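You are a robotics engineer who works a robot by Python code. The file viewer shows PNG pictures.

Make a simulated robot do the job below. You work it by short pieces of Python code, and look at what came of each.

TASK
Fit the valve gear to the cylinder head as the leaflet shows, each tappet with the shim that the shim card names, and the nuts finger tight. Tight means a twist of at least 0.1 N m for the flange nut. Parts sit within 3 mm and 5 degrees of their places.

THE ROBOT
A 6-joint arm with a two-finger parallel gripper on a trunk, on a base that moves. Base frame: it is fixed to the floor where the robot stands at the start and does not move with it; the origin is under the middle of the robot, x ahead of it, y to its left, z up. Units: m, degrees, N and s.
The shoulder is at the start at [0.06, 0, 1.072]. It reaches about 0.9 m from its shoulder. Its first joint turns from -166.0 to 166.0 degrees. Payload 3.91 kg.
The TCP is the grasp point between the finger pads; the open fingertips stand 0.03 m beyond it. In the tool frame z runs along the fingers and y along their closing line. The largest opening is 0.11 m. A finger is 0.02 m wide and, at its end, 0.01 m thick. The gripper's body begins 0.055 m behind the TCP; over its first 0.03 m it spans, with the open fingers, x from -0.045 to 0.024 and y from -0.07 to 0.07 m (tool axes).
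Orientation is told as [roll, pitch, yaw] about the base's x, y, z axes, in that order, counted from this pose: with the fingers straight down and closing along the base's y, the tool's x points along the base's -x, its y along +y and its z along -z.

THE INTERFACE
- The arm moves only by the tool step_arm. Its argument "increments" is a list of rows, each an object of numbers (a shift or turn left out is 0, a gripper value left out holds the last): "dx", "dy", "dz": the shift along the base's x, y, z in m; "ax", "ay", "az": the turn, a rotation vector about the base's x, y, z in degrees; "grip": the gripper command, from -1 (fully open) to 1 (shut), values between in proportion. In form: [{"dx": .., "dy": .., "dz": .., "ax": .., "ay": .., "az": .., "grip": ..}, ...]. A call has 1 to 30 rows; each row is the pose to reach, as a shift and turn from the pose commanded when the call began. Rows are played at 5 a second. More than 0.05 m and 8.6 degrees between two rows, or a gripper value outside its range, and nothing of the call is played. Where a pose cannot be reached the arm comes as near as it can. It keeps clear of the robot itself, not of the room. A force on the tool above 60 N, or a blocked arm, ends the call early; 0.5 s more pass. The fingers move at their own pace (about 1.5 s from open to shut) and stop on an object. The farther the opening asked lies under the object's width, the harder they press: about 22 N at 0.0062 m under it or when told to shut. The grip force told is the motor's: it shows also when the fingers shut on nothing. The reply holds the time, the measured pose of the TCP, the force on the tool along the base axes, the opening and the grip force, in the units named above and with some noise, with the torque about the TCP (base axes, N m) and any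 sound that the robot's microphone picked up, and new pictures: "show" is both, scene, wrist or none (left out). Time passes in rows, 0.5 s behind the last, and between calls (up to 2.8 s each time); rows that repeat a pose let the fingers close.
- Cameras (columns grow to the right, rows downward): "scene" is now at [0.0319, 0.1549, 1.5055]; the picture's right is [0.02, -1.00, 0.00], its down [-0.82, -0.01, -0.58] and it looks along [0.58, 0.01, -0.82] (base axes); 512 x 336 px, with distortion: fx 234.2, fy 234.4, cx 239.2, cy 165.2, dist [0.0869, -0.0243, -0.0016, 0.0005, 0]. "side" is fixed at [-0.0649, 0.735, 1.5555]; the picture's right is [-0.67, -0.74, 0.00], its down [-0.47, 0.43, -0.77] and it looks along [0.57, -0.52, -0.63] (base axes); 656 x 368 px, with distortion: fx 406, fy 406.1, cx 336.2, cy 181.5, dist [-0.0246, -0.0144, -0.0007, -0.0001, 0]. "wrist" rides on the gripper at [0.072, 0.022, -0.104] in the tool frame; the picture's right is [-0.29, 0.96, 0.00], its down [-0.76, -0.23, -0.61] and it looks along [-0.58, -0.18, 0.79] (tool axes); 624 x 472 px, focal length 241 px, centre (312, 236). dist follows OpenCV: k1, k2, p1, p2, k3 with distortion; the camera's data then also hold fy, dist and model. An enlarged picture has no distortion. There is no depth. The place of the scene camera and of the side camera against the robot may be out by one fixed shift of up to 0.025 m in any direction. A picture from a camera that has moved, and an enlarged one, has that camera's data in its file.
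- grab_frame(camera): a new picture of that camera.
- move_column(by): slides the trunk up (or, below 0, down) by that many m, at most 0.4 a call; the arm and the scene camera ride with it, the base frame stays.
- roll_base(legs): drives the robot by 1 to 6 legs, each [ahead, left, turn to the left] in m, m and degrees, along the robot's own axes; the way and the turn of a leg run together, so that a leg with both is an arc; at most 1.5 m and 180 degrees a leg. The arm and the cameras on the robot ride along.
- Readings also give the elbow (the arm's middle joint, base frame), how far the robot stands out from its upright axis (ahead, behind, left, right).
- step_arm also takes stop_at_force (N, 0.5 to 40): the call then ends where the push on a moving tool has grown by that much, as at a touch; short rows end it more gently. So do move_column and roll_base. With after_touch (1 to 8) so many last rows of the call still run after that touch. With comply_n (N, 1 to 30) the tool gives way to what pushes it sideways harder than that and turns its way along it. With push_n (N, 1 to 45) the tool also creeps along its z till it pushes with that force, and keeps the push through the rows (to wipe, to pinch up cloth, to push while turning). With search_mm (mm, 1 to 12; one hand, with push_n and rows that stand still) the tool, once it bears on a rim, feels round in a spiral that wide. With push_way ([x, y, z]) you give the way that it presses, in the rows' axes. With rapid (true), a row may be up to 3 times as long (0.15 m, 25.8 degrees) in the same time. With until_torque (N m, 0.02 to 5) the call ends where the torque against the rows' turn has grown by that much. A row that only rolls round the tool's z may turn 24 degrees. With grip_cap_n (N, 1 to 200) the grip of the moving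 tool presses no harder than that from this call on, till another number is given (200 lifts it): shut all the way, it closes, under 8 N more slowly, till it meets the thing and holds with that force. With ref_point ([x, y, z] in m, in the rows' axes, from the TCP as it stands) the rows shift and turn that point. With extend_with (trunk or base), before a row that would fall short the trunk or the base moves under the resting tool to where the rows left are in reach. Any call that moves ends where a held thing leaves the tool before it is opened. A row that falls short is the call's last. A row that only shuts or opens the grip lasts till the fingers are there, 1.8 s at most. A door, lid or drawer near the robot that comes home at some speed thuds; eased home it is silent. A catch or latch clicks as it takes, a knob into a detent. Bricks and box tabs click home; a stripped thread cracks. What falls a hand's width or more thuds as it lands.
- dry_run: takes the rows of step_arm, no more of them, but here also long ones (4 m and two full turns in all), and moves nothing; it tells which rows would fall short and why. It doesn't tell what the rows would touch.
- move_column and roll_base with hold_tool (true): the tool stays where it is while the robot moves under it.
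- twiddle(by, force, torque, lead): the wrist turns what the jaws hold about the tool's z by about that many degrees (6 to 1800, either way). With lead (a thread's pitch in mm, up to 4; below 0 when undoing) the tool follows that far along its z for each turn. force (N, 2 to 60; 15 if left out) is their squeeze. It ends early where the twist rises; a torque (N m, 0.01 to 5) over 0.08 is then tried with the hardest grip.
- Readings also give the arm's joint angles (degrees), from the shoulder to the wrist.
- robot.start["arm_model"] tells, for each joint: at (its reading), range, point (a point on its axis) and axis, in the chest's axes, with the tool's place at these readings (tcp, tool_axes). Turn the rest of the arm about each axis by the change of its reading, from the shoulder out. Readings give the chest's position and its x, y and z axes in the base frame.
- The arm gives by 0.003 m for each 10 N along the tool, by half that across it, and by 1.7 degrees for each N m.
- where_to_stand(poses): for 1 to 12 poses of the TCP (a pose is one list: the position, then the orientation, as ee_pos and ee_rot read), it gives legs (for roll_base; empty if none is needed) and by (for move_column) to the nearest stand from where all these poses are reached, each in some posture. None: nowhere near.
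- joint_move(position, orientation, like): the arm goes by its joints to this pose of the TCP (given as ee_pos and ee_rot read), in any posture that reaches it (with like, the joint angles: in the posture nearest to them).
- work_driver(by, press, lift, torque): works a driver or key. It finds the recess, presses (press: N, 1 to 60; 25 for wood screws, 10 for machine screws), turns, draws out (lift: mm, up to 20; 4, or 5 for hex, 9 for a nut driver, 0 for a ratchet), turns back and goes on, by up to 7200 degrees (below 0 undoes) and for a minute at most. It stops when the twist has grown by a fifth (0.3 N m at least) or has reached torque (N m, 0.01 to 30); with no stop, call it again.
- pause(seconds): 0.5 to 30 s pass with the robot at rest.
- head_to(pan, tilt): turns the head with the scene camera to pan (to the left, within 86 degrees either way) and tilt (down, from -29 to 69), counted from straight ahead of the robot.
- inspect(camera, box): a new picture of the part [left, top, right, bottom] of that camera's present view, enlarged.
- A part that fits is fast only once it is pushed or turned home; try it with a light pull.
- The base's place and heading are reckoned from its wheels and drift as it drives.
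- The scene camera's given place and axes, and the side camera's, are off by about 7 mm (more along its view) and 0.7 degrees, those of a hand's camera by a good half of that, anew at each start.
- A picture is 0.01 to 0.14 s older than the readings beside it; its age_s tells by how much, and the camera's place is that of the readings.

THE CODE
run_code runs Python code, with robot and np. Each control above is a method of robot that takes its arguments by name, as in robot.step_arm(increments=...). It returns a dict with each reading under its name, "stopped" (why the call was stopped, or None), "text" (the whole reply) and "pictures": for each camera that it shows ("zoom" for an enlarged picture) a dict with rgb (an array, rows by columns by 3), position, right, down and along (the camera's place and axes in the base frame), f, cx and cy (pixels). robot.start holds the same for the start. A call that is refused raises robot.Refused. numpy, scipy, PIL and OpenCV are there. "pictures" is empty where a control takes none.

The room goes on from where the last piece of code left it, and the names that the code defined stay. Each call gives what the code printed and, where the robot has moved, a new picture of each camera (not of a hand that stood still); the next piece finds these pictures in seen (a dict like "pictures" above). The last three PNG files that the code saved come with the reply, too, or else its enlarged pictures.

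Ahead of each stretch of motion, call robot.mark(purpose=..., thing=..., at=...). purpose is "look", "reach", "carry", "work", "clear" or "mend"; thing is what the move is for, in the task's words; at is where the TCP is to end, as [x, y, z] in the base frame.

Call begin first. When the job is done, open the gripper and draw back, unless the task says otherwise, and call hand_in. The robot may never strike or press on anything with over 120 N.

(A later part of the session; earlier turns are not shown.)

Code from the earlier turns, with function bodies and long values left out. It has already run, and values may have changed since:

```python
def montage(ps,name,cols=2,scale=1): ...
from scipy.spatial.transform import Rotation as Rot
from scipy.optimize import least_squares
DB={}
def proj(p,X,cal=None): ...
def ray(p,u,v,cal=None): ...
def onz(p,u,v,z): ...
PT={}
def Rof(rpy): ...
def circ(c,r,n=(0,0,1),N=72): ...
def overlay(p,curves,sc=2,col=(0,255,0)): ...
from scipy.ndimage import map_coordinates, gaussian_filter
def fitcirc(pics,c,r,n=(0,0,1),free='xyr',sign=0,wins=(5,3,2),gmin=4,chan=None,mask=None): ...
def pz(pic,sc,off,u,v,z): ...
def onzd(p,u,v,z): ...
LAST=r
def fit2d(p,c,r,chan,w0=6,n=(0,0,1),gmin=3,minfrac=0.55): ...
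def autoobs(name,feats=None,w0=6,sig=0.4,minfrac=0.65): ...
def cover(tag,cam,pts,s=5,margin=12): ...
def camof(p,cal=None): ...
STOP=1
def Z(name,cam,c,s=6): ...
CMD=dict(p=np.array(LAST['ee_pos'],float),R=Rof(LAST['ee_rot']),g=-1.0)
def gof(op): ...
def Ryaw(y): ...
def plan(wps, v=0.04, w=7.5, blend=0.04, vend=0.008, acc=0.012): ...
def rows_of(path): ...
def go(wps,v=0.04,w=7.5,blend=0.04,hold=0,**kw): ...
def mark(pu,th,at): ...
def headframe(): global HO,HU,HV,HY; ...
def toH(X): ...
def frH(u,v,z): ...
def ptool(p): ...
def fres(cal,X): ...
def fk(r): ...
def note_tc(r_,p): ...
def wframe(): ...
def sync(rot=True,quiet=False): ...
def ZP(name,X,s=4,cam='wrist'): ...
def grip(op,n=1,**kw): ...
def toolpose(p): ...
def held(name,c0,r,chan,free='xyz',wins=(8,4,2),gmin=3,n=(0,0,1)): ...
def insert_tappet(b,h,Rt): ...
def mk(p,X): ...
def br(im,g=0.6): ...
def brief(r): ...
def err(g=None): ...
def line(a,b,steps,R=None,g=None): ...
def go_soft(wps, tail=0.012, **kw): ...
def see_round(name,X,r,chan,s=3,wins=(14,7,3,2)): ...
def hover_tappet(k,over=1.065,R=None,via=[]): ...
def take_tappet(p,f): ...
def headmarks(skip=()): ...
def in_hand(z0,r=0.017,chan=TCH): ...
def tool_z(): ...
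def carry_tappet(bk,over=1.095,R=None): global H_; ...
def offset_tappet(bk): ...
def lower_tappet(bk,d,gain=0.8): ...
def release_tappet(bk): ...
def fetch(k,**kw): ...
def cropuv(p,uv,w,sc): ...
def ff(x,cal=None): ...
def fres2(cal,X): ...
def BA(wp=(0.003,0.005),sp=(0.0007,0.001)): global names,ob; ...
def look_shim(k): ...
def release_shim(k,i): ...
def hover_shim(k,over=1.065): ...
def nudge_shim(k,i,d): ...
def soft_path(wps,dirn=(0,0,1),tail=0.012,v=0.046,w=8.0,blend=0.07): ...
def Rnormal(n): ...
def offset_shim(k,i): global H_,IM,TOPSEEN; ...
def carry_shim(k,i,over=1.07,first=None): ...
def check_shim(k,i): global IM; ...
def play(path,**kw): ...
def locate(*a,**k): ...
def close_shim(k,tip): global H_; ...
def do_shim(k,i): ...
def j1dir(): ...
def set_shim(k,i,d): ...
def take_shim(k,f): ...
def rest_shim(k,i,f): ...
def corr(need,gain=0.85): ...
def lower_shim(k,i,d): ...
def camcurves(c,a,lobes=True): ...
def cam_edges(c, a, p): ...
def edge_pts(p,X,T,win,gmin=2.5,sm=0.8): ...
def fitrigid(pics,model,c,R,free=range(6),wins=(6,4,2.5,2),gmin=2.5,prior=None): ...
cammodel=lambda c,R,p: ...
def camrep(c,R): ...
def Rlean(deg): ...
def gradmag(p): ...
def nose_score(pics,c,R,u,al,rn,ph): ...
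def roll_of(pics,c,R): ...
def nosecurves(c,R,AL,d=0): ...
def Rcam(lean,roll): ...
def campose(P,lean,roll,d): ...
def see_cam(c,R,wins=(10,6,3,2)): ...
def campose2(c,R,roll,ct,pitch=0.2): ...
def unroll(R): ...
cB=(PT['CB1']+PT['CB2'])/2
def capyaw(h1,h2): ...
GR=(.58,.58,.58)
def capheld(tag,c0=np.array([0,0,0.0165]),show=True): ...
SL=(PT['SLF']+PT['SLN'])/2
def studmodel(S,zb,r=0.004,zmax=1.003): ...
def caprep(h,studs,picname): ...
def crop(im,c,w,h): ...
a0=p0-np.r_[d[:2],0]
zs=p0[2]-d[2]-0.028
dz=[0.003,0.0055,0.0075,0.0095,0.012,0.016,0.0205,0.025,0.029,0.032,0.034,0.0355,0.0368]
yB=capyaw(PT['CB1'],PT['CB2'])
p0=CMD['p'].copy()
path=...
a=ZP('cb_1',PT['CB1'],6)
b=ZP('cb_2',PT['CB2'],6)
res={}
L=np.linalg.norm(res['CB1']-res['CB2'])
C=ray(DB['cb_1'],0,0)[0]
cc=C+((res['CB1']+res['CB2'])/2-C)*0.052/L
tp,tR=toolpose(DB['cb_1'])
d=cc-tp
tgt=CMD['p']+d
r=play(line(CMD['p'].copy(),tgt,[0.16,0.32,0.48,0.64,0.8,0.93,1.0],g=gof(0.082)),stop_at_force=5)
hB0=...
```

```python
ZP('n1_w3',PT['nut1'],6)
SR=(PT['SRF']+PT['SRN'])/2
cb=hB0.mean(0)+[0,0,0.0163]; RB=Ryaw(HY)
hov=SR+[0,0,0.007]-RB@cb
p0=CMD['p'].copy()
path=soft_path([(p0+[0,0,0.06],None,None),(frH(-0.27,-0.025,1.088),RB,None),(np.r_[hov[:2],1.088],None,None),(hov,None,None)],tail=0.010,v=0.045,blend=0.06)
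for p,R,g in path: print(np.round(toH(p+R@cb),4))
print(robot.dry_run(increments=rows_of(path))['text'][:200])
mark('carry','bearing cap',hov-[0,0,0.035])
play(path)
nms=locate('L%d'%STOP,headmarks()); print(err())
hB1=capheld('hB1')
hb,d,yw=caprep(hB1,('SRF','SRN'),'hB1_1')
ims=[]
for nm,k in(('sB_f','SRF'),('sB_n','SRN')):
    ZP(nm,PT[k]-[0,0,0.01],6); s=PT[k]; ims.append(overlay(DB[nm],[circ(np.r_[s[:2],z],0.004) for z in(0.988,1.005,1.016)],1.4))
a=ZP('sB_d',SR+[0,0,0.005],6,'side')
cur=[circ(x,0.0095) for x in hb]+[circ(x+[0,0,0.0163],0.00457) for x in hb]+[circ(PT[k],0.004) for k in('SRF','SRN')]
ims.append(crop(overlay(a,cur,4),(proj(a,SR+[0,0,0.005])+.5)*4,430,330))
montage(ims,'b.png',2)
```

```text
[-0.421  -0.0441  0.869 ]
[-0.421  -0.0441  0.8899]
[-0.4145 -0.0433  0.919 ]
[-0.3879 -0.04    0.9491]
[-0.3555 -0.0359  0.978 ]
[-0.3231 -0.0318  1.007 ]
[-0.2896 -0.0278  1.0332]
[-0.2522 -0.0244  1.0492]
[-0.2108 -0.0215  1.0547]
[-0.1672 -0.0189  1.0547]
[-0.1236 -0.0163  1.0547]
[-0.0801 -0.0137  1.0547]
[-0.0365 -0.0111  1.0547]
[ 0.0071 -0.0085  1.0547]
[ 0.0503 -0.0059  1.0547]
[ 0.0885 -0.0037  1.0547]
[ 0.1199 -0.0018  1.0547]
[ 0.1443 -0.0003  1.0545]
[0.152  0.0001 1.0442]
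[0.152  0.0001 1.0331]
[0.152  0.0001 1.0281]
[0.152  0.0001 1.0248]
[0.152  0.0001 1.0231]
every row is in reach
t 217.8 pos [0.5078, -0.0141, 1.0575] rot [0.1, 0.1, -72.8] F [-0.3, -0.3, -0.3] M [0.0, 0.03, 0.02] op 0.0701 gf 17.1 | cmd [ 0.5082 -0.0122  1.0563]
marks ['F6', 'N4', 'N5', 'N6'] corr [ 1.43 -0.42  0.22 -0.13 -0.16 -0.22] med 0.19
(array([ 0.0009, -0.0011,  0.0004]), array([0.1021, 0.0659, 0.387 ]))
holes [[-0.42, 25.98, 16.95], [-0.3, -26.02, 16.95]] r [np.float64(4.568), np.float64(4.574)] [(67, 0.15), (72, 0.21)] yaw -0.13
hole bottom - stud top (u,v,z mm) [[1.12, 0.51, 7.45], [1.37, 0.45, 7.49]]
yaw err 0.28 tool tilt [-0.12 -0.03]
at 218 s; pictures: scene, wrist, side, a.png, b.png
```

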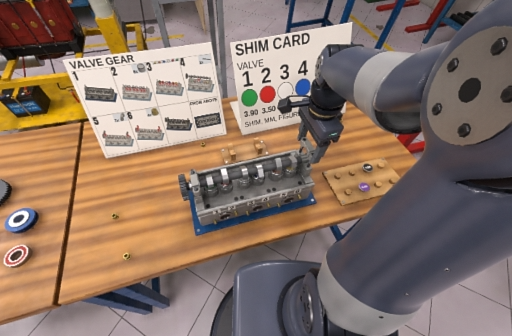

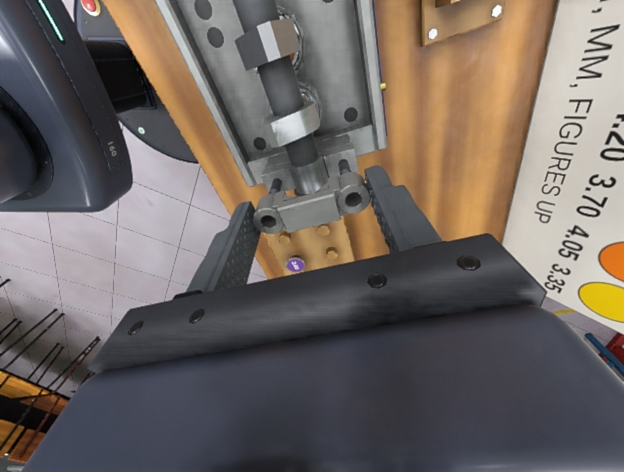

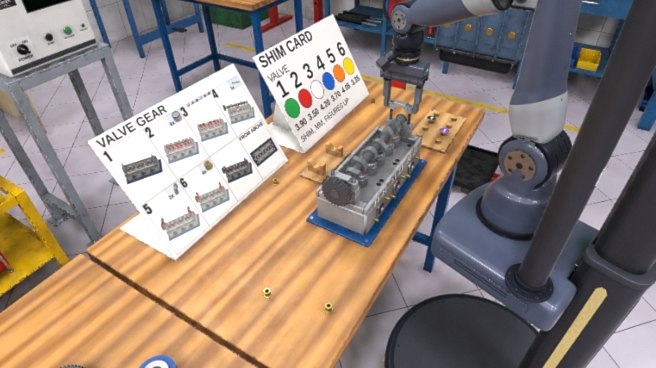

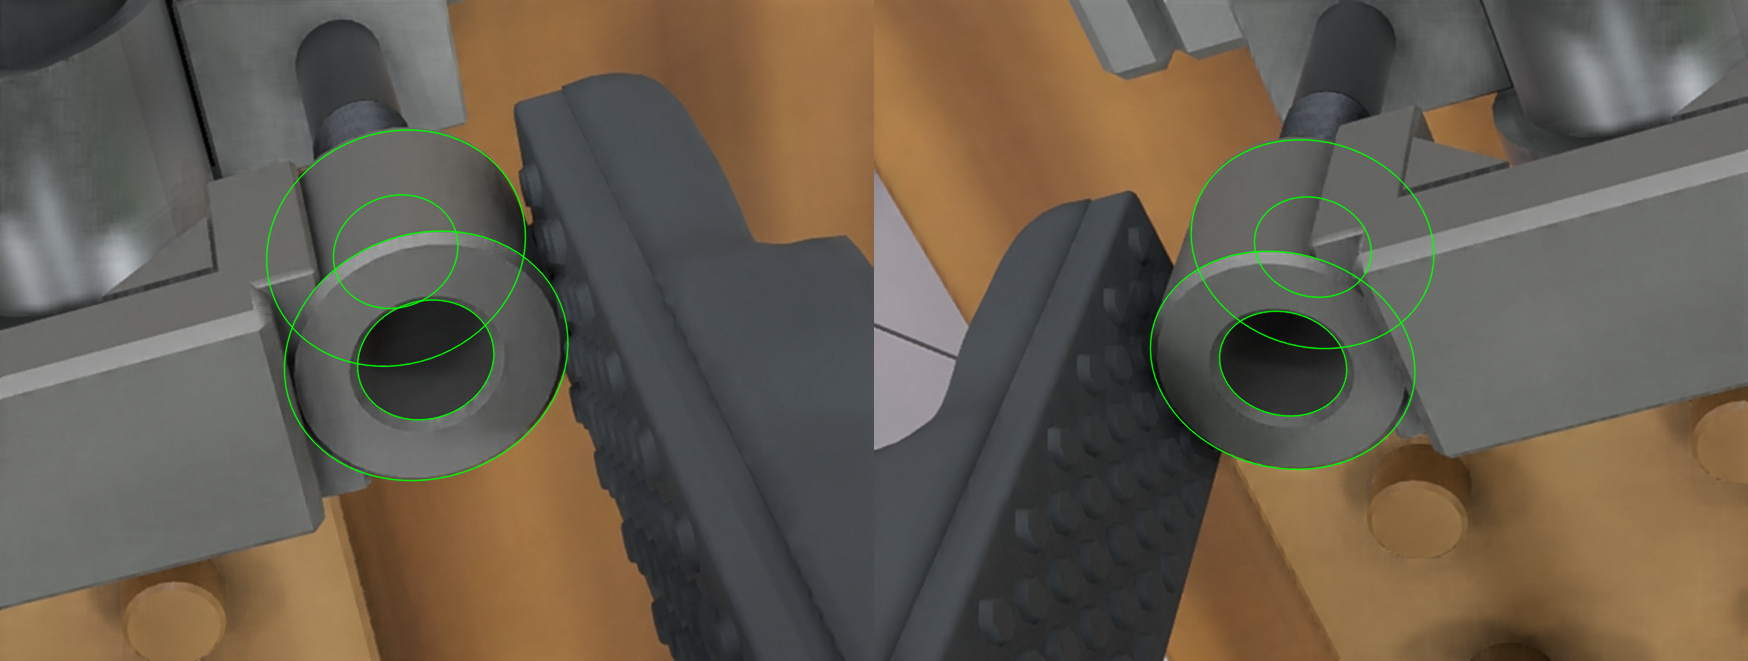

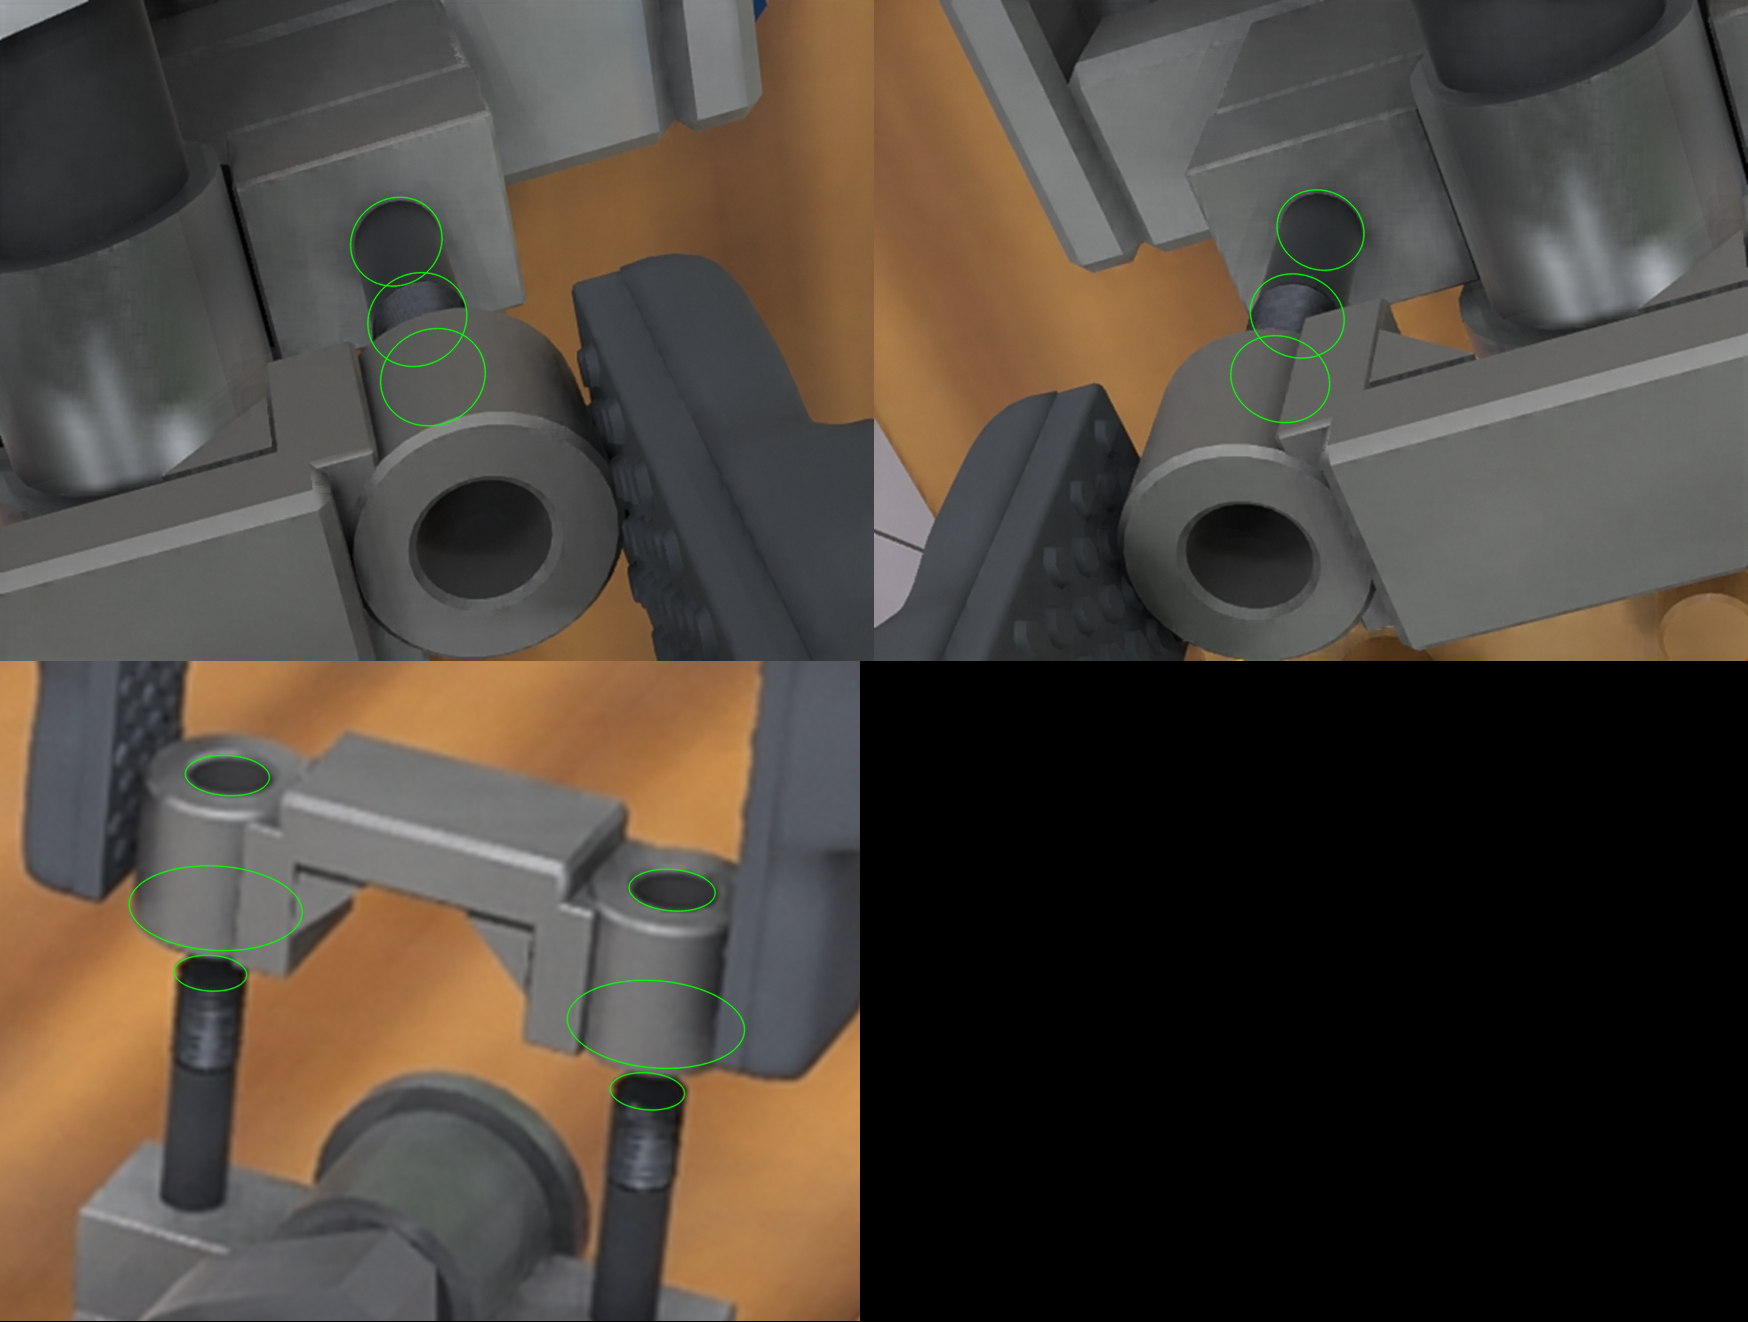

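```python
p0=CMD['p'].copy(); a0=p0-np.r_[d[:2],0]+HU*0.0001; Rn=Rot.from_rotvec([0,0,np.radians(-yw)]).as_matrix()@CMD['R']
play([(a0-[0,0,x],Rn,CMD['g']) for x in (0.0025,0.0045,0.0055)])
nms=locate('L%d'%STOP,headmarks()); print(err())
hB1=capheld('hB2',show=False)
hb,d,yw=caprep(hB1,('SRF','SRN'),'hB2_1')
```

```text
t 218.7 pos [0.5072, -0.0132, 1.0515] rot [0.0, 0.1, -73.4] F [0.0, 0.5, -0.5] M [0.0, -0.03, 0.01] op 0.0701 gf 16.7 | cmd [ 0.5074 -0.0112  1.0508]
marks ['F6', 'N4', 'N5', 'N6'] corr [ 0.63  0.14 -0.72  0.02 -0.14 -0.02] med 0.11
(array([ 0.0009, -0.001 ,  0.0006]), array([0.0872, 0.0859, 0.1597]))
holes [[-0.4, 25.98, 16.92], [-0.28, -26.02, 16.92]] r [np.float64(4.562), np.float64(4.569)] [(71, 0.16), (72, 0.19)] yaw -0.14
hole bottom - stud top (u,v,z mm) [[0.15, 0.13, 2.15], [-0.06, 0.07, 2.21]]
yaw err -0.23 tool tilt [-0.11 -0.06]
at 219 s; pictures: scene, wrist, side, 1157_zoom.png, 1162_zoom.png, 1164_zoom.png
```

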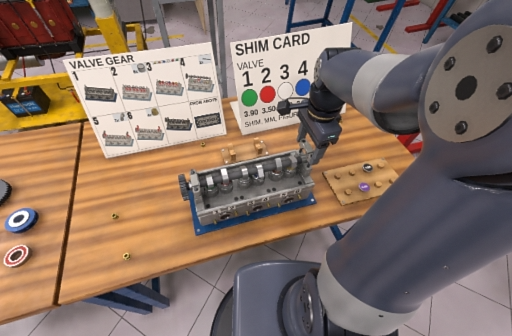

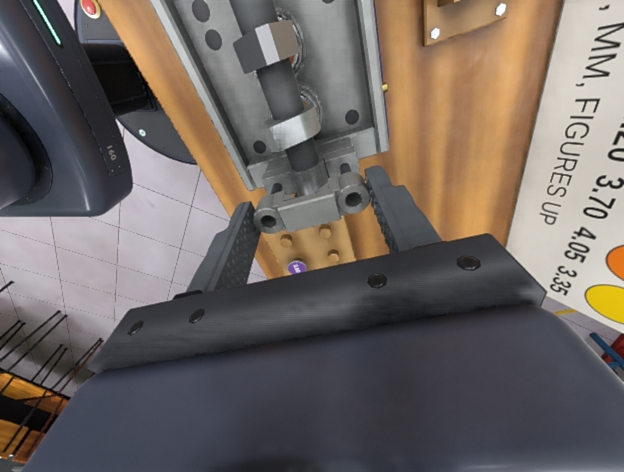

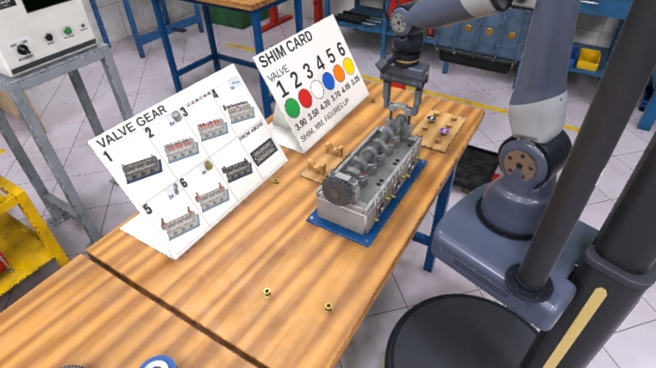

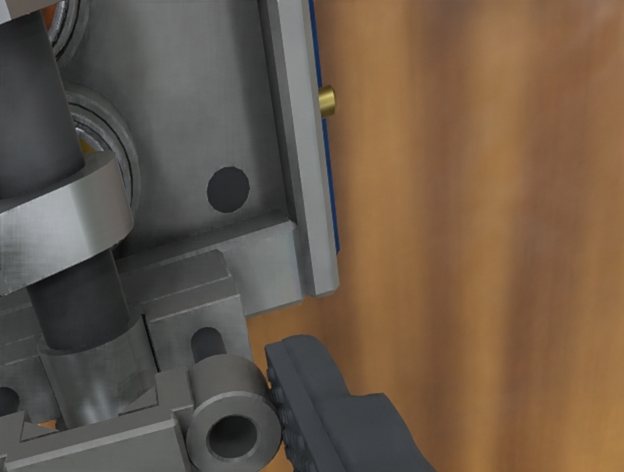

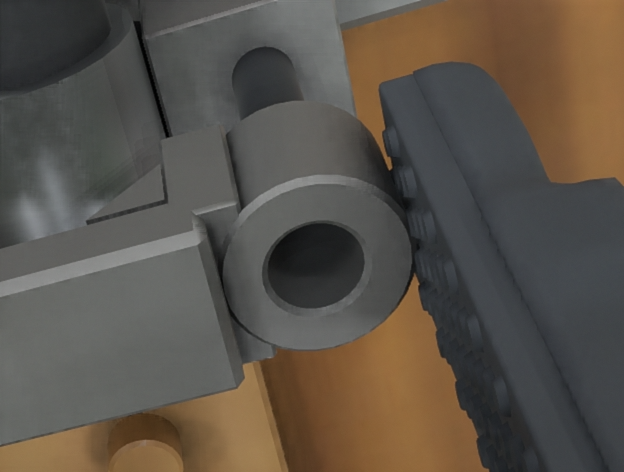

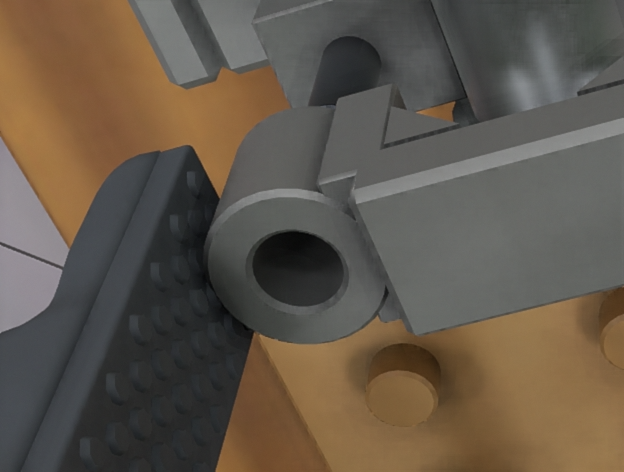

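```python
p0=CMD['p'].copy(); zs=p0[2]-d[2]-0.028
mark('carry','bearing cap',np.r_[p0[:2],zs])
dz=[0.0015,0.003,0.005,0.008,0.012,0.0165,0.021,0.025,0.0275,0.0293,0.0307,0.032]
r=play([(p0-[0,0,x],CMD['R'],CMD['g']) for x in dz],stop_at_force=4)
nms=locate('L%d'%STOP,headmarks())
print(err(), 'expected seat z',zs)
a=ZP('sB_d2',SR-[0,0,0.015],6,'side'); b=ZP('sB_w2',SR-[0,0,0.015],2.5); montage([a,b],'a.png',2,1.4)
ZP('sB_f2',PT['SRF'],6); ZP('sB_n2',PT['SRN'],6)
a=ZP('n4_s',PT['nut4'],6,'scene'); b=ZP('n4_d',PT['nut4'],6,'side'); c=ZP('n3_s',PT['nut3'],6,'scene'); e=ZP('n3_d',PT['nut3'],6,'side'); montage([a,b,c,e],'b.png',2,1.3)
```

```text
t 221.8 pos [0.5074, -0.0112, 1.0235] rot [0.1, 0.0, -73.4] F [0.7, -0.1, 2.0] M [-0.02, -0.03, 0.01] op 0.0701 gf 16.7 | cmd [ 0.5074 -0.0112  1.0235]
   > stopped in row 12: the force on the tool changed by as much as was asked; the commanded pose now lies on the row's line, as far along as the tool got
marks ['F6', 'N4', 'N5', 'N6'] corr [ 0.04  0.31 -1.06  0.08 -0.03  0.15] med 0.19
(array([ 0.0007, -0.0008, -0.0011]), array([ 0.0007, -0.0715,  0.1282])) expected seat z 1.0206601395284367
at 222 s; pictures: scene, wrist, side, a.png, b.png
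```

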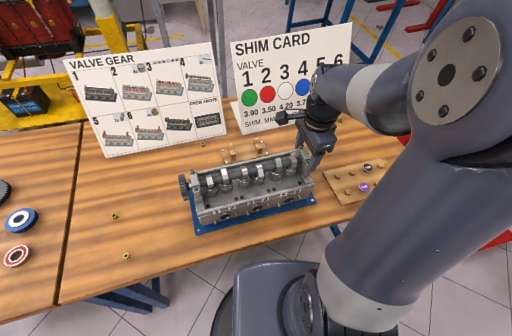

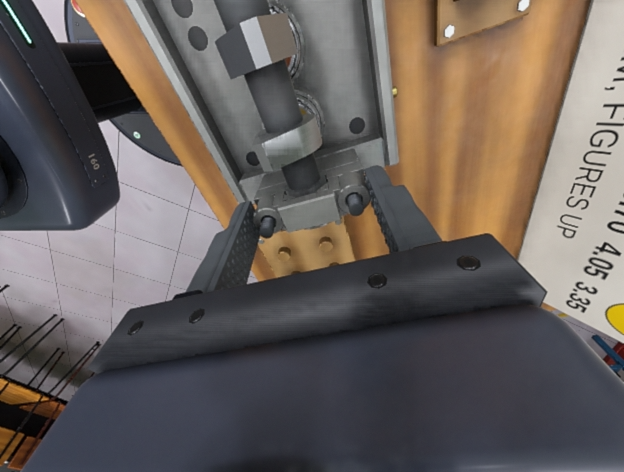

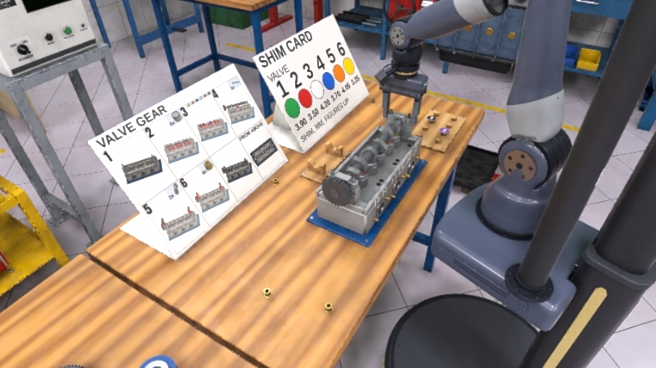

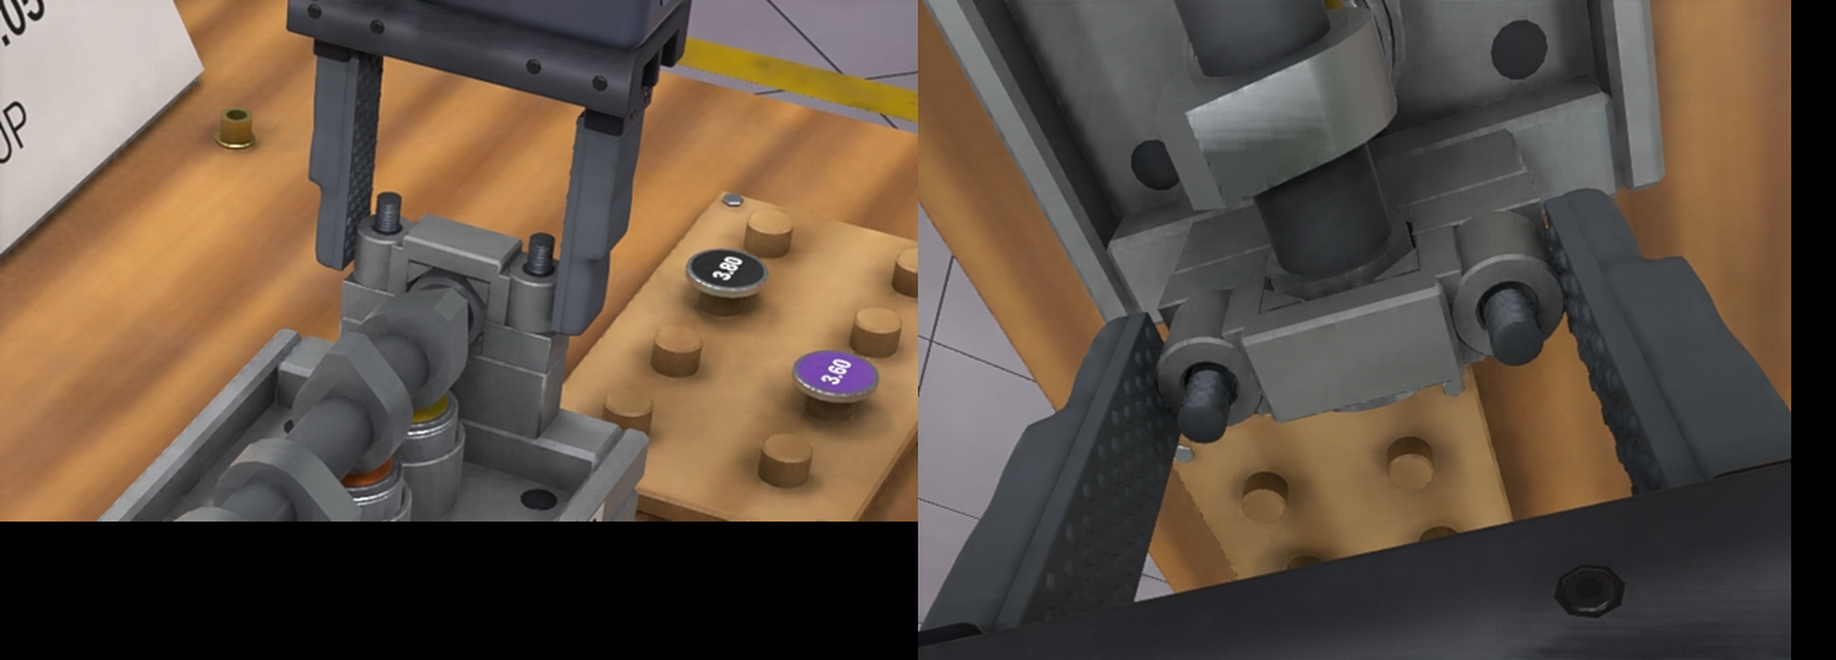

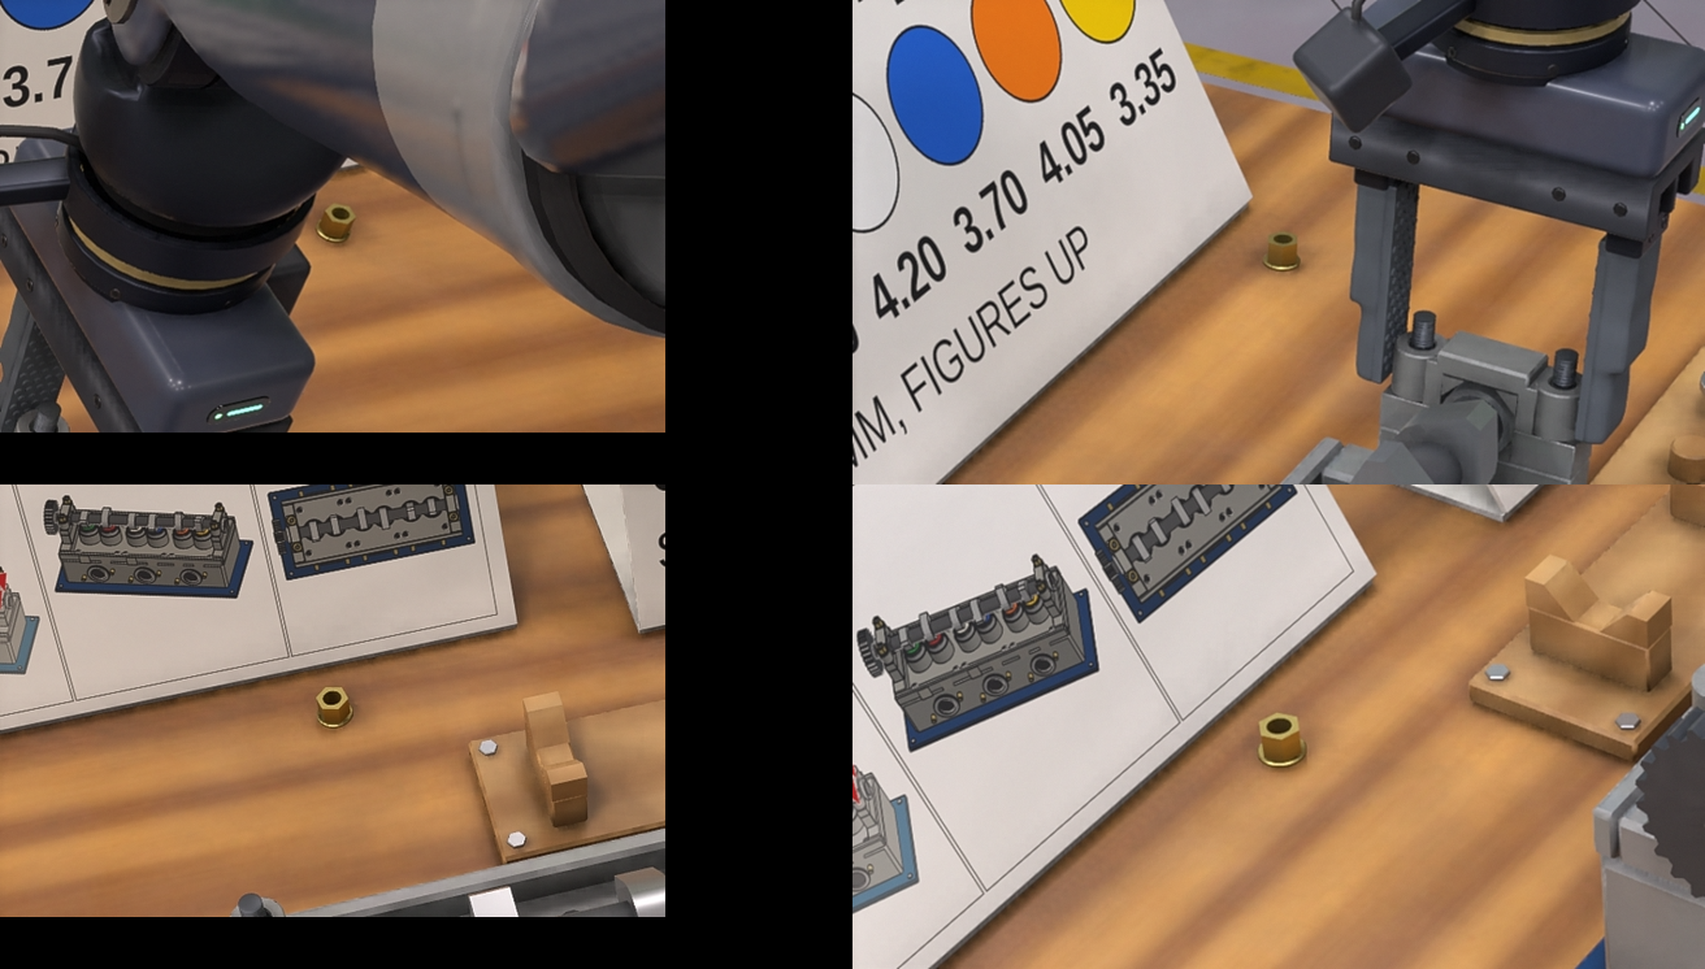

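```python
CMD['p'][2]=1.0218
def hexpts(c,ang,af=0.013,R=np.eye(3)):
    # ang: direction (deg) of a flat's normal
    t=np.radians(ang+30+60*np.arange(7)); rr=af/np.sqrt(3); return c+np.c_[rr*np.cos(t),rr*np.sin(t),0*t]@R.T
def nutfit(names,c,ang,af=0.013,rh=0.0043,free='xya',wins=(8,5,3,2),tool=False,gmin=2.5,R=np.eye(3)):
    x=np.r_[c,np.radians(ang)*0.01,af,rh]; idx=['xyzafh'.index(k) for k in free]
    def cur(x):
        V=hexpts(x[:3],np.degrees(x[3]*100),x[4],R); s=np.linspace(0.12,0.88,10)[:,None]
        X=np.concatenate([V[i]+(V[i+1]-V[i])*s for i in range(6)]); T=np.concatenate([np.tile((V[i+1]-V[i])/np.linalg.norm(V[i+1]-V[i]),(10,1)) for i in range(6)])
        t=np.linspace(0,2*np.pi,48,endpoint=False)
        return np.r_[X,x[:3]+x[5]*np.c_[np.cos(t),np.sin(t),0*t]@R.T],np.r_[T,np.c_[-np.sin(t),np.cos(t),0*t]@R.T]
    ps=[ptool(DB[n]) if tool else DB[n] for n in names]
    for w in wins:
        E=[(p,)+edge_pts(p,*cur(x),w,gmin) for p in ps]
        def f(y):
            xx=x.copy(); xx[idx]=y; X=cur(xx)[0]
            return np.concatenate([((proj(p,X)-e)*n).sum(1)[ok] for p,e,n,ok in E])
        s=least_squares(f,x[idx],loss='cauchy',f_scale=0.5,x_scale=0.001); x[idx]=s.x
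    return x[:3],np.degrees(x[3]*100),x[4],x[5],(len(s.fun),round(float(np.median(np.abs(s.fun))),2))
def hole_guess(nm,z,tool=False,near=None,rad=90):
    p=ptool(DB[nm]) if tool else DB[nm]; return p
def nutcur(c,ang,af=0.013,rh=0.0043,H=0.012,rf=0.0085,s=1,R=np.eye(3)):
    n=R[:,2]*s
    return [hexpts(c,ang,af,R),circ(c,rh,n),circ(c-n*H,rf,n)]
# nut 1, corner pixels read from the earlier picture
P=np.array([pz('n1_w',1.2,(749,0),u,v,0.8712) for u,v in((1047,187),(1143,203),(1206,296),(1173,369),(1081,354),(1016,265))])
c=P.mean(0); an=np.degrees(np.arctan2(*(P-c)[:,[1,0]].T)); print(c,an,np.linalg.norm(P-c,axis=1))
ang=(np.degrees(np.angle(np.exp(6j*np.radians(an)).mean()))/6+30)%60
r1=nutfit(['n1_w'],c,ang,free='xyafh'); print(r1)
ims=[]
for nm in('n1_w','n1_w2','n1_w3'):
    ims.append(overlay(DB[nm],nutcur(*r1[:4]),1.3))
ims.append(overlay(DB['n2_w2'],nutcur(PT['nut2'],0),1.3))
montage(ims,'a.png',2)
```

```text
[0.3832 0.5234 0.8712] [ 102.5116   42.8332  -17.1304  -77.2092 -137.5353  162.9145] [0.0074 0.0074 0.0075 0.0074 0.0075 0.0075]
(array([0.3832, 0.5233, 0.8712]), np.float64(12.667405962570047), np.float64(0.013051082262479287), np.float64(0.004341654268456969), (108, 0.06))
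at 222 s; pictures: a.png
```

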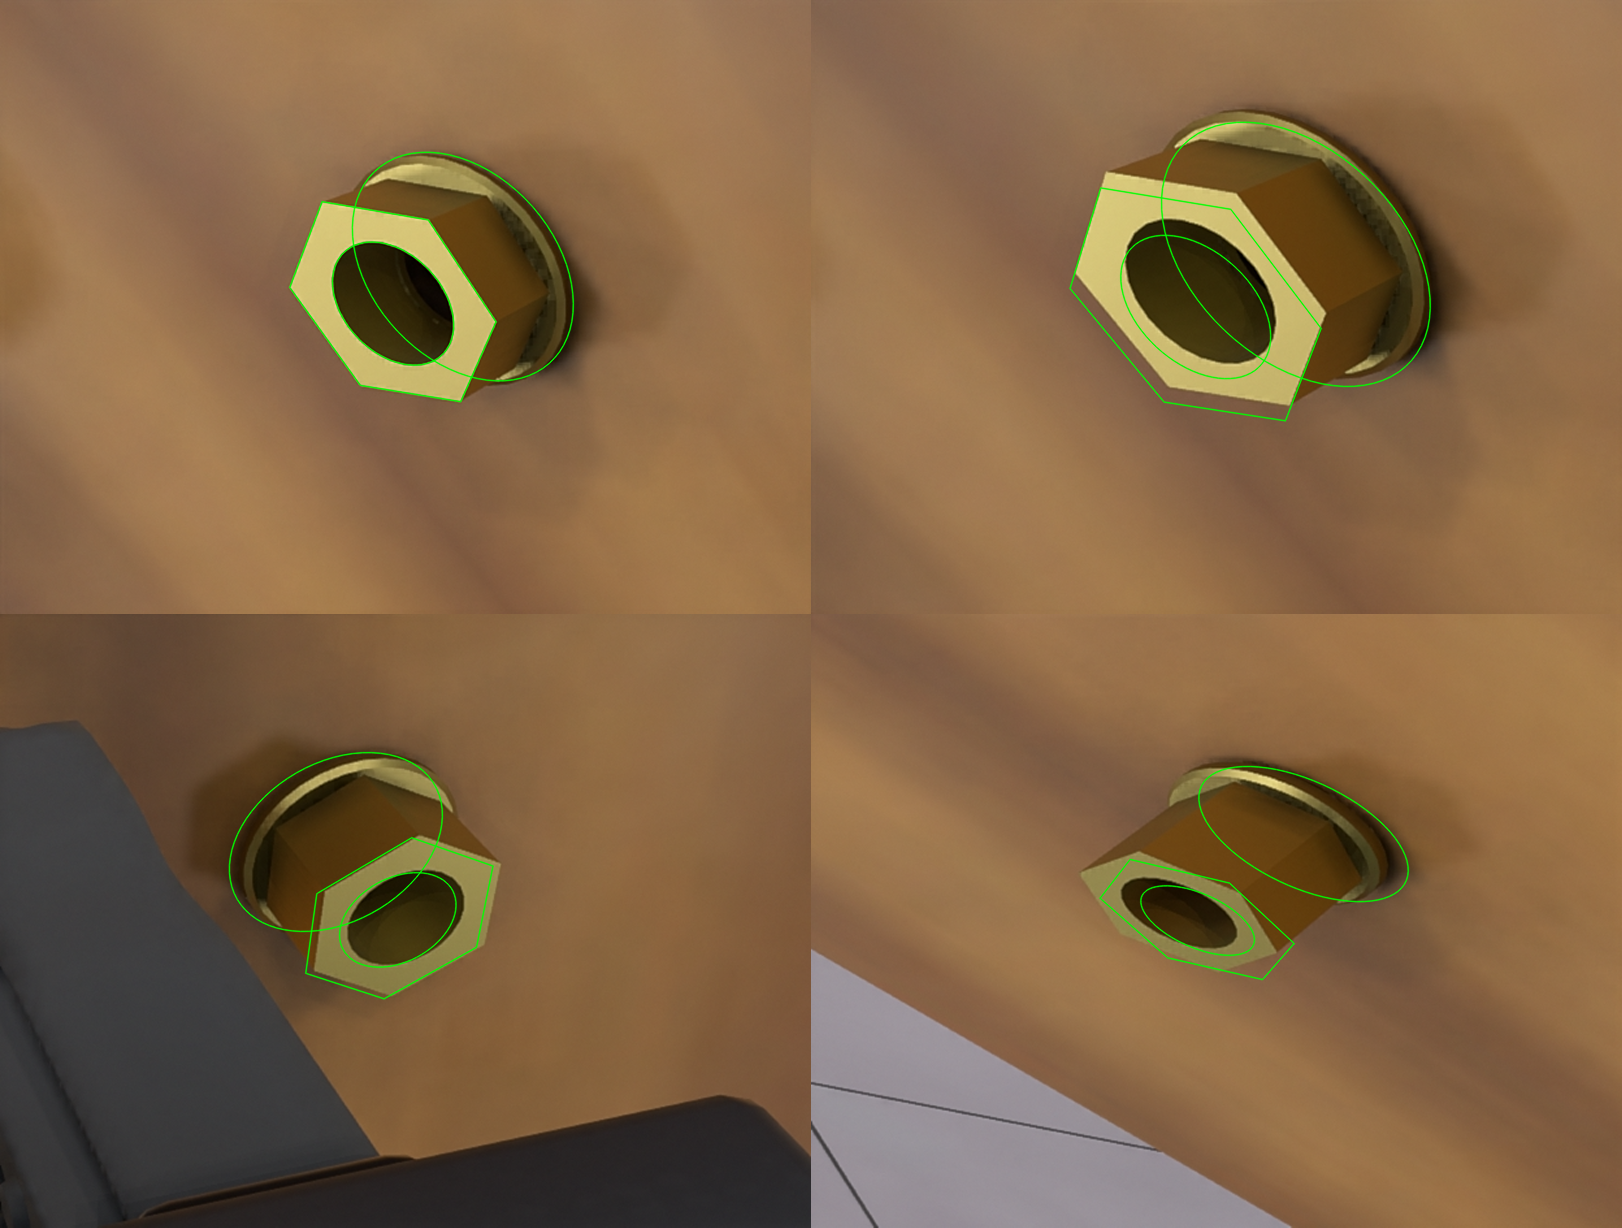

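```python
def nutsearch(nm,z=0.8712,c0=None,tool=False):
    # dark hole inside a bright top face: coarse search, then edge fit
    p=ptool(DB[nm]) if tool else DB[nm]; im=gaussian_filter(np.asarray(p['rgb']).astype(float),(1,1,0)); Y=im[...,1]-0.3*im[...,0]
    best=None; t=np.linspace(0,2*np.pi,24,endpoint=False); U=np.c_[np.cos(t),np.sin(t),0*t]
    for dx in np.arange(-0.006,0.0061,0.0003):
        for dy in np.arange(-0.006,0.0061,0.0003):
            c=np.r_[c0[0]+dx,c0[1]+dy,z]; a=proj(p,np.r_[c+U*0.0036,c+U*0.0053]); v=map_coordinates(Y,[a[:,1],a[:,0]],order=1,mode='nearest')
            s=np.sum(np.tanh((v[24:]-v[:24])/15))+0.02*np.sum(v[24:]-v[:24])
            if best is None or s>best[0]: best=(s,c)
    c=best[1]; bb=None
    for ang in np.arange(0,60,2.):
        V=hexpts(c,ang); s_=np.linspace(0.05,0.95,8)[:,None]; X=np.concatenate([V[i]+(V[i+1]-V[i])*s_ for i in range(6)])
        a=proj(p,np.r_[c+(X-c)*0.93,c+(X-c)*1.07]); v=np.stack([map_coordinates(im[...,k],[a[:,1],a[:,0]],order=1,mode='nearest') for k in range(3)],1)
        s=np.sum(np.tanh(np.linalg.norm(v[:48]-v[48:],axis=1)/25))
        if bb is None or s>bb[0]: bb=(s,ang)
    return nutfit([nm],c,bb[1],rh=0.00433,free='xya',wins=(5,3,2),tool=tool)
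ims=[];NR={}
for nm,k in(('n2_w3','nut2'),('n2_w','nut2'),('n3_w2','nut3'),('n3_s','nut3'),('nut4_w','nut4'),('n4_s','nut4')):
    r=nutsearch(nm,c0=PT[k]); NR[nm]=r; print(nm,r[0],round(r[1],1),r[4],toH(r[0]))
    p=DB[nm]; sc=2 if nm[:2]=='n2' else 5
    ims.append(crop(overlay(p,nutcur(*r[:4]),sc),(proj(p,r[0]-[0,0,0.005])+.5)*sc,250,250))
montage(ims,'a.png',3)
```

```text
n2_w3 [0.2739 0.4561 0.8712] 41.4 (107, 0.04) [-0.3644 -0.0889  0.8712]
n2_w [0.2733 0.4552 0.8712] 41.3 (108, 0.24) [-0.3637 -0.0898  0.8712]
n3_w2 [0.6581 0.3013 0.8712] -0.8 (108, 0.22) [-0.1053  0.2342  0.8712]
n3_s [0.6585 0.3011 0.8712] -1.1 (108, 0.21) [-0.1049  0.2345  0.8712]
nut4_w [ 0.7859 -0.2141  0.8712] 43.4 (108, 0.02) [0.4251 0.2077 0.8712]
n4_s [ 0.7864 -0.2147  0.8712] 43.6 (88, 0.12) [0.4258 0.2081 0.8712]
at 222 s; pictures: a.png
```

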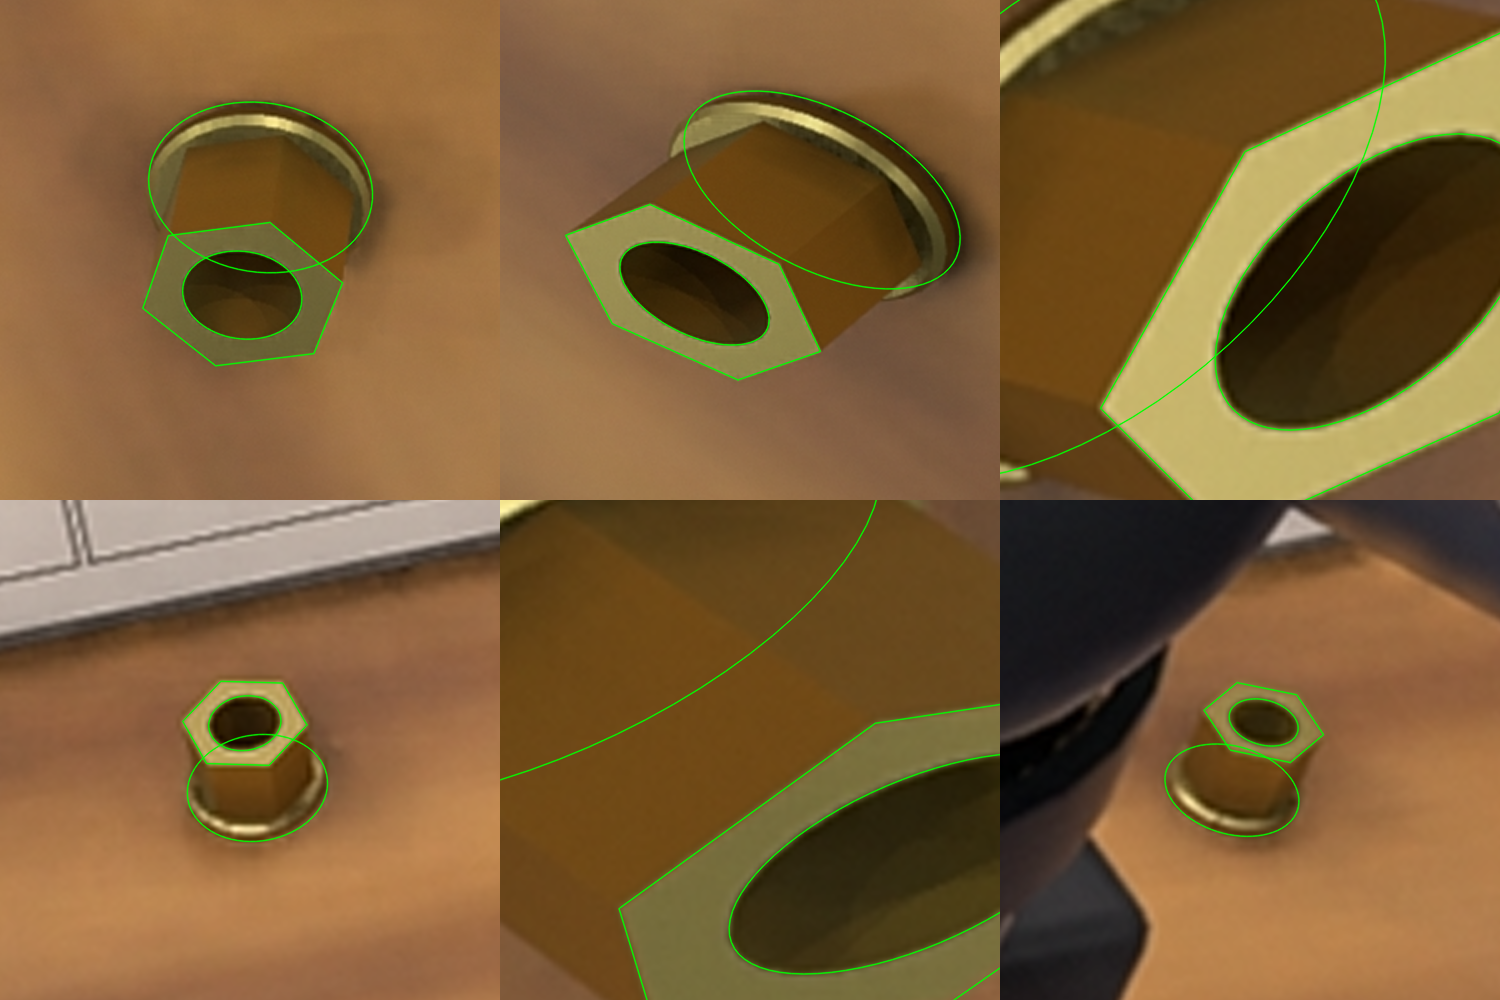

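```python
PT['nut1']=np.array([0.3834,0.5233,0.8712]); PT['nut2']=np.array([0.2742,0.4555,0.8712]); PT['nut3']=np.array([0.6583,0.3012,0.8712]); PT['nut4']=np.array([0.7862,-0.2144,0.8712])
NA={'nut1':12.7,'nut2':41.4,'nut3':-1.0,'nut4':43.5}
h1,h2=res['CB1'],res['CB2']; m=(h1+h2)/2; ey=(h1-h2)/np.linalg.norm(h1-h2); ex=np.cross(ey,[0,0,1])
for z in(0.878,0.879,0.880,0.881):
    q=[pz('cb_1',1.2,(0,0),247,253,z),pz('cb_1',1.2,(0,0),290,398,z),pz('cb_2',1.2,(749,0),1186,202,z),pz('cb_2',1.2,(749,0),1241,338,z)]
    print(z,[np.round([(a-m)@ex*1000,(a-m)@ey*1000],1).tolist() for a in q])
cc=pz('n4_d',1.3,(853,0),1250,210,0.8593); print('card corner',toH(cc))
for z in(0.9,0.95,1.0):
    C,dv=ray(DB['n4_d'],(1165-853)/1.3,0); t=(toH(cc)[0]-toH(C)[0])/(dv@HU); print(toH(C+t*dv)); break
cc=pz('n3_d',1.3,(853,484),1375,580,0.8593); print('leaflet corner',toH(cc)); C,dv=ray(DB['n3_d'],(1310-853)/1.3,0); t=(toH(cc)[0]-toH(C)[0])/(dv@HU); print(toH(C+t*dv))
print(toH(pz('n3_d',1.3,(853,484),940,965,0.8593)))
print(LAST['joint angles'],LAST["joints allow a turn about the tool's z of"])
```

```text
0.878 [[-6.2, 15.8], [9.1, 16.2], [-6.4, -16.5], [9.0, -16.6]]
0.879 [[-6.6, 15.9], [8.6, 16.2], [-6.8, -16.3], [8.4, -16.3]]
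0.88 [[-7.1, 16.0], [8.1, 16.3], [-7.2, -16.0], [7.9, -16.1]]
0.881 [[-7.5, 16.0], [7.5, 16.3], [-7.6, -15.7], [7.4, -15.8]]
card corner [0.4631 0.2435 0.8593]
[0.4631 0.2909 0.9519]
leaflet corner [-0.0083  0.2652  0.8593]
[-0.0083  0.2908  0.8934]
[-0.2454  0.2648  0.8593]
[1.4, 18.3, 0.0, 102.8, 0.1, 58.8, 72.0] [100.0, -240.0]
at 222 s; pictures: none, as the robot has not moved
```

```python
p0=CMD['p'].copy(); N=PT['nut4']; y4=NA['nut4']-30
mark('clear','bearing cap',p0+[0,0,0.055])
grip(0.080)
path=plan([(p0+[0,0,0.058],None,0.083),(frH(0.36,0.15,1.03),Ryaw(y4),0.034),(np.r_[N[:2],0.965],None,0.028),(np.r_[N[:2],0.913],None,None)],v=0.044,w=8,blend=0.03,vend=0.008,acc=0.009)
for p,R,g in path: print(np.round(toH(p+R@[0,0,.03]),4),round((1-g)*.055,3),round(float(np.degrees(np.arctan2(R[1,1],R[0,1]))-90)))
print(robot.dry_run(increments=rows_of(path))['text'][:200])
mark('reach','flange nut',np.r_[N[:2],0.895])
play(path); print(err())
ZP('n4_h',N,6); r=nutsearch('n4_h',c0=N); print(r)
r2=nutfit(['n4_h'],r[0],r[1],rh=0.00433,free='xyza',wins=(3,2)); print(r2)
montage([overlay(DB['n4_h'],nutcur(*r2[:4]),1.5)],'a.png',1)
```

```text
t 222.4 pos [0.5072, -0.0112, 1.0237] rot [0.1, 0.0, -73.4] F [0.2, 0.3, -0.5] M [-0.01, 0.0, 0.01] op 0.0802 gf 0.1 | cmd [ 0.5074 -0.0112  1.0218]
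   > mean force: [0.12, -0.26, 0.4]
[ 0.1505 -0.0003  0.9999] 0.08 -73
[ 0.1505 -0.0003  1.0163] 0.081 -73
[0.152  0.0008 1.0372] 0.082 -73
[0.1613 0.0074 1.0471] 0.08 -69
[0.1791 0.0202 1.043 ] 0.076 -62
[0.1977 0.0336 1.0386] 0.072 -54
[0.2163 0.0469 1.0341] 0.068 -46
[0.2349 0.0603 1.0297] 0.063 -38
[0.2535 0.0736 1.0253] 0.059 -31
[0.2721 0.087  1.0209] 0.055 -23
[0.2907 0.1003 1.0165] 0.05 -15
[0.3093 0.1137 1.012 ] 0.046 -8
[0.3279 0.127  1.0076] 0.041 0
[0.3465 0.1404 1.0032] 0.037 8
[0.3669 0.1563 0.9921] 0.034 13
[0.3884 0.1751 0.9718] 0.031 14
[0.4073 0.1919 0.953 ] 0.03 14
[0.4204 0.2034 0.9353] 0.028 14
[0.4251 0.2076 0.917 ] 0.028 14
[0.4255 0.2079 0.9008] 0.028 14
[0.4255 0.2079 0.8894] 0.028 14
[0.4255 0.2079 0.883 ] 0.028 14
every row is in reach
t 227.9 pos [0.7878, -0.2147, 0.9122] rot [0.3, -0.2, 13.5] F [-0.2, 0.5, -0.2] M [-0.01, 0.02, 0.0] op 0.0287 gf 0.0 | cmd [ 0.7862 -0.2144  0.913 ]
(array([-0.001 ,  0.0005, -0.0006]), array([ 0.3044, -0.0932, -0.0053]))
(array([ 0.7848, -0.2135,  0.8712]), np.float64(43.34141352647458), np.float64(0.013), np.float64(0.00433), (108, 0.23))
(array([ 0.7848, -0.2135,  0.8712]), np.float64(43.367574221204514), np.float64(0.013), np.float64(0.00433), (108, 0.22))
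at 228 s; pictures: scene, wrist, side, a.png
```

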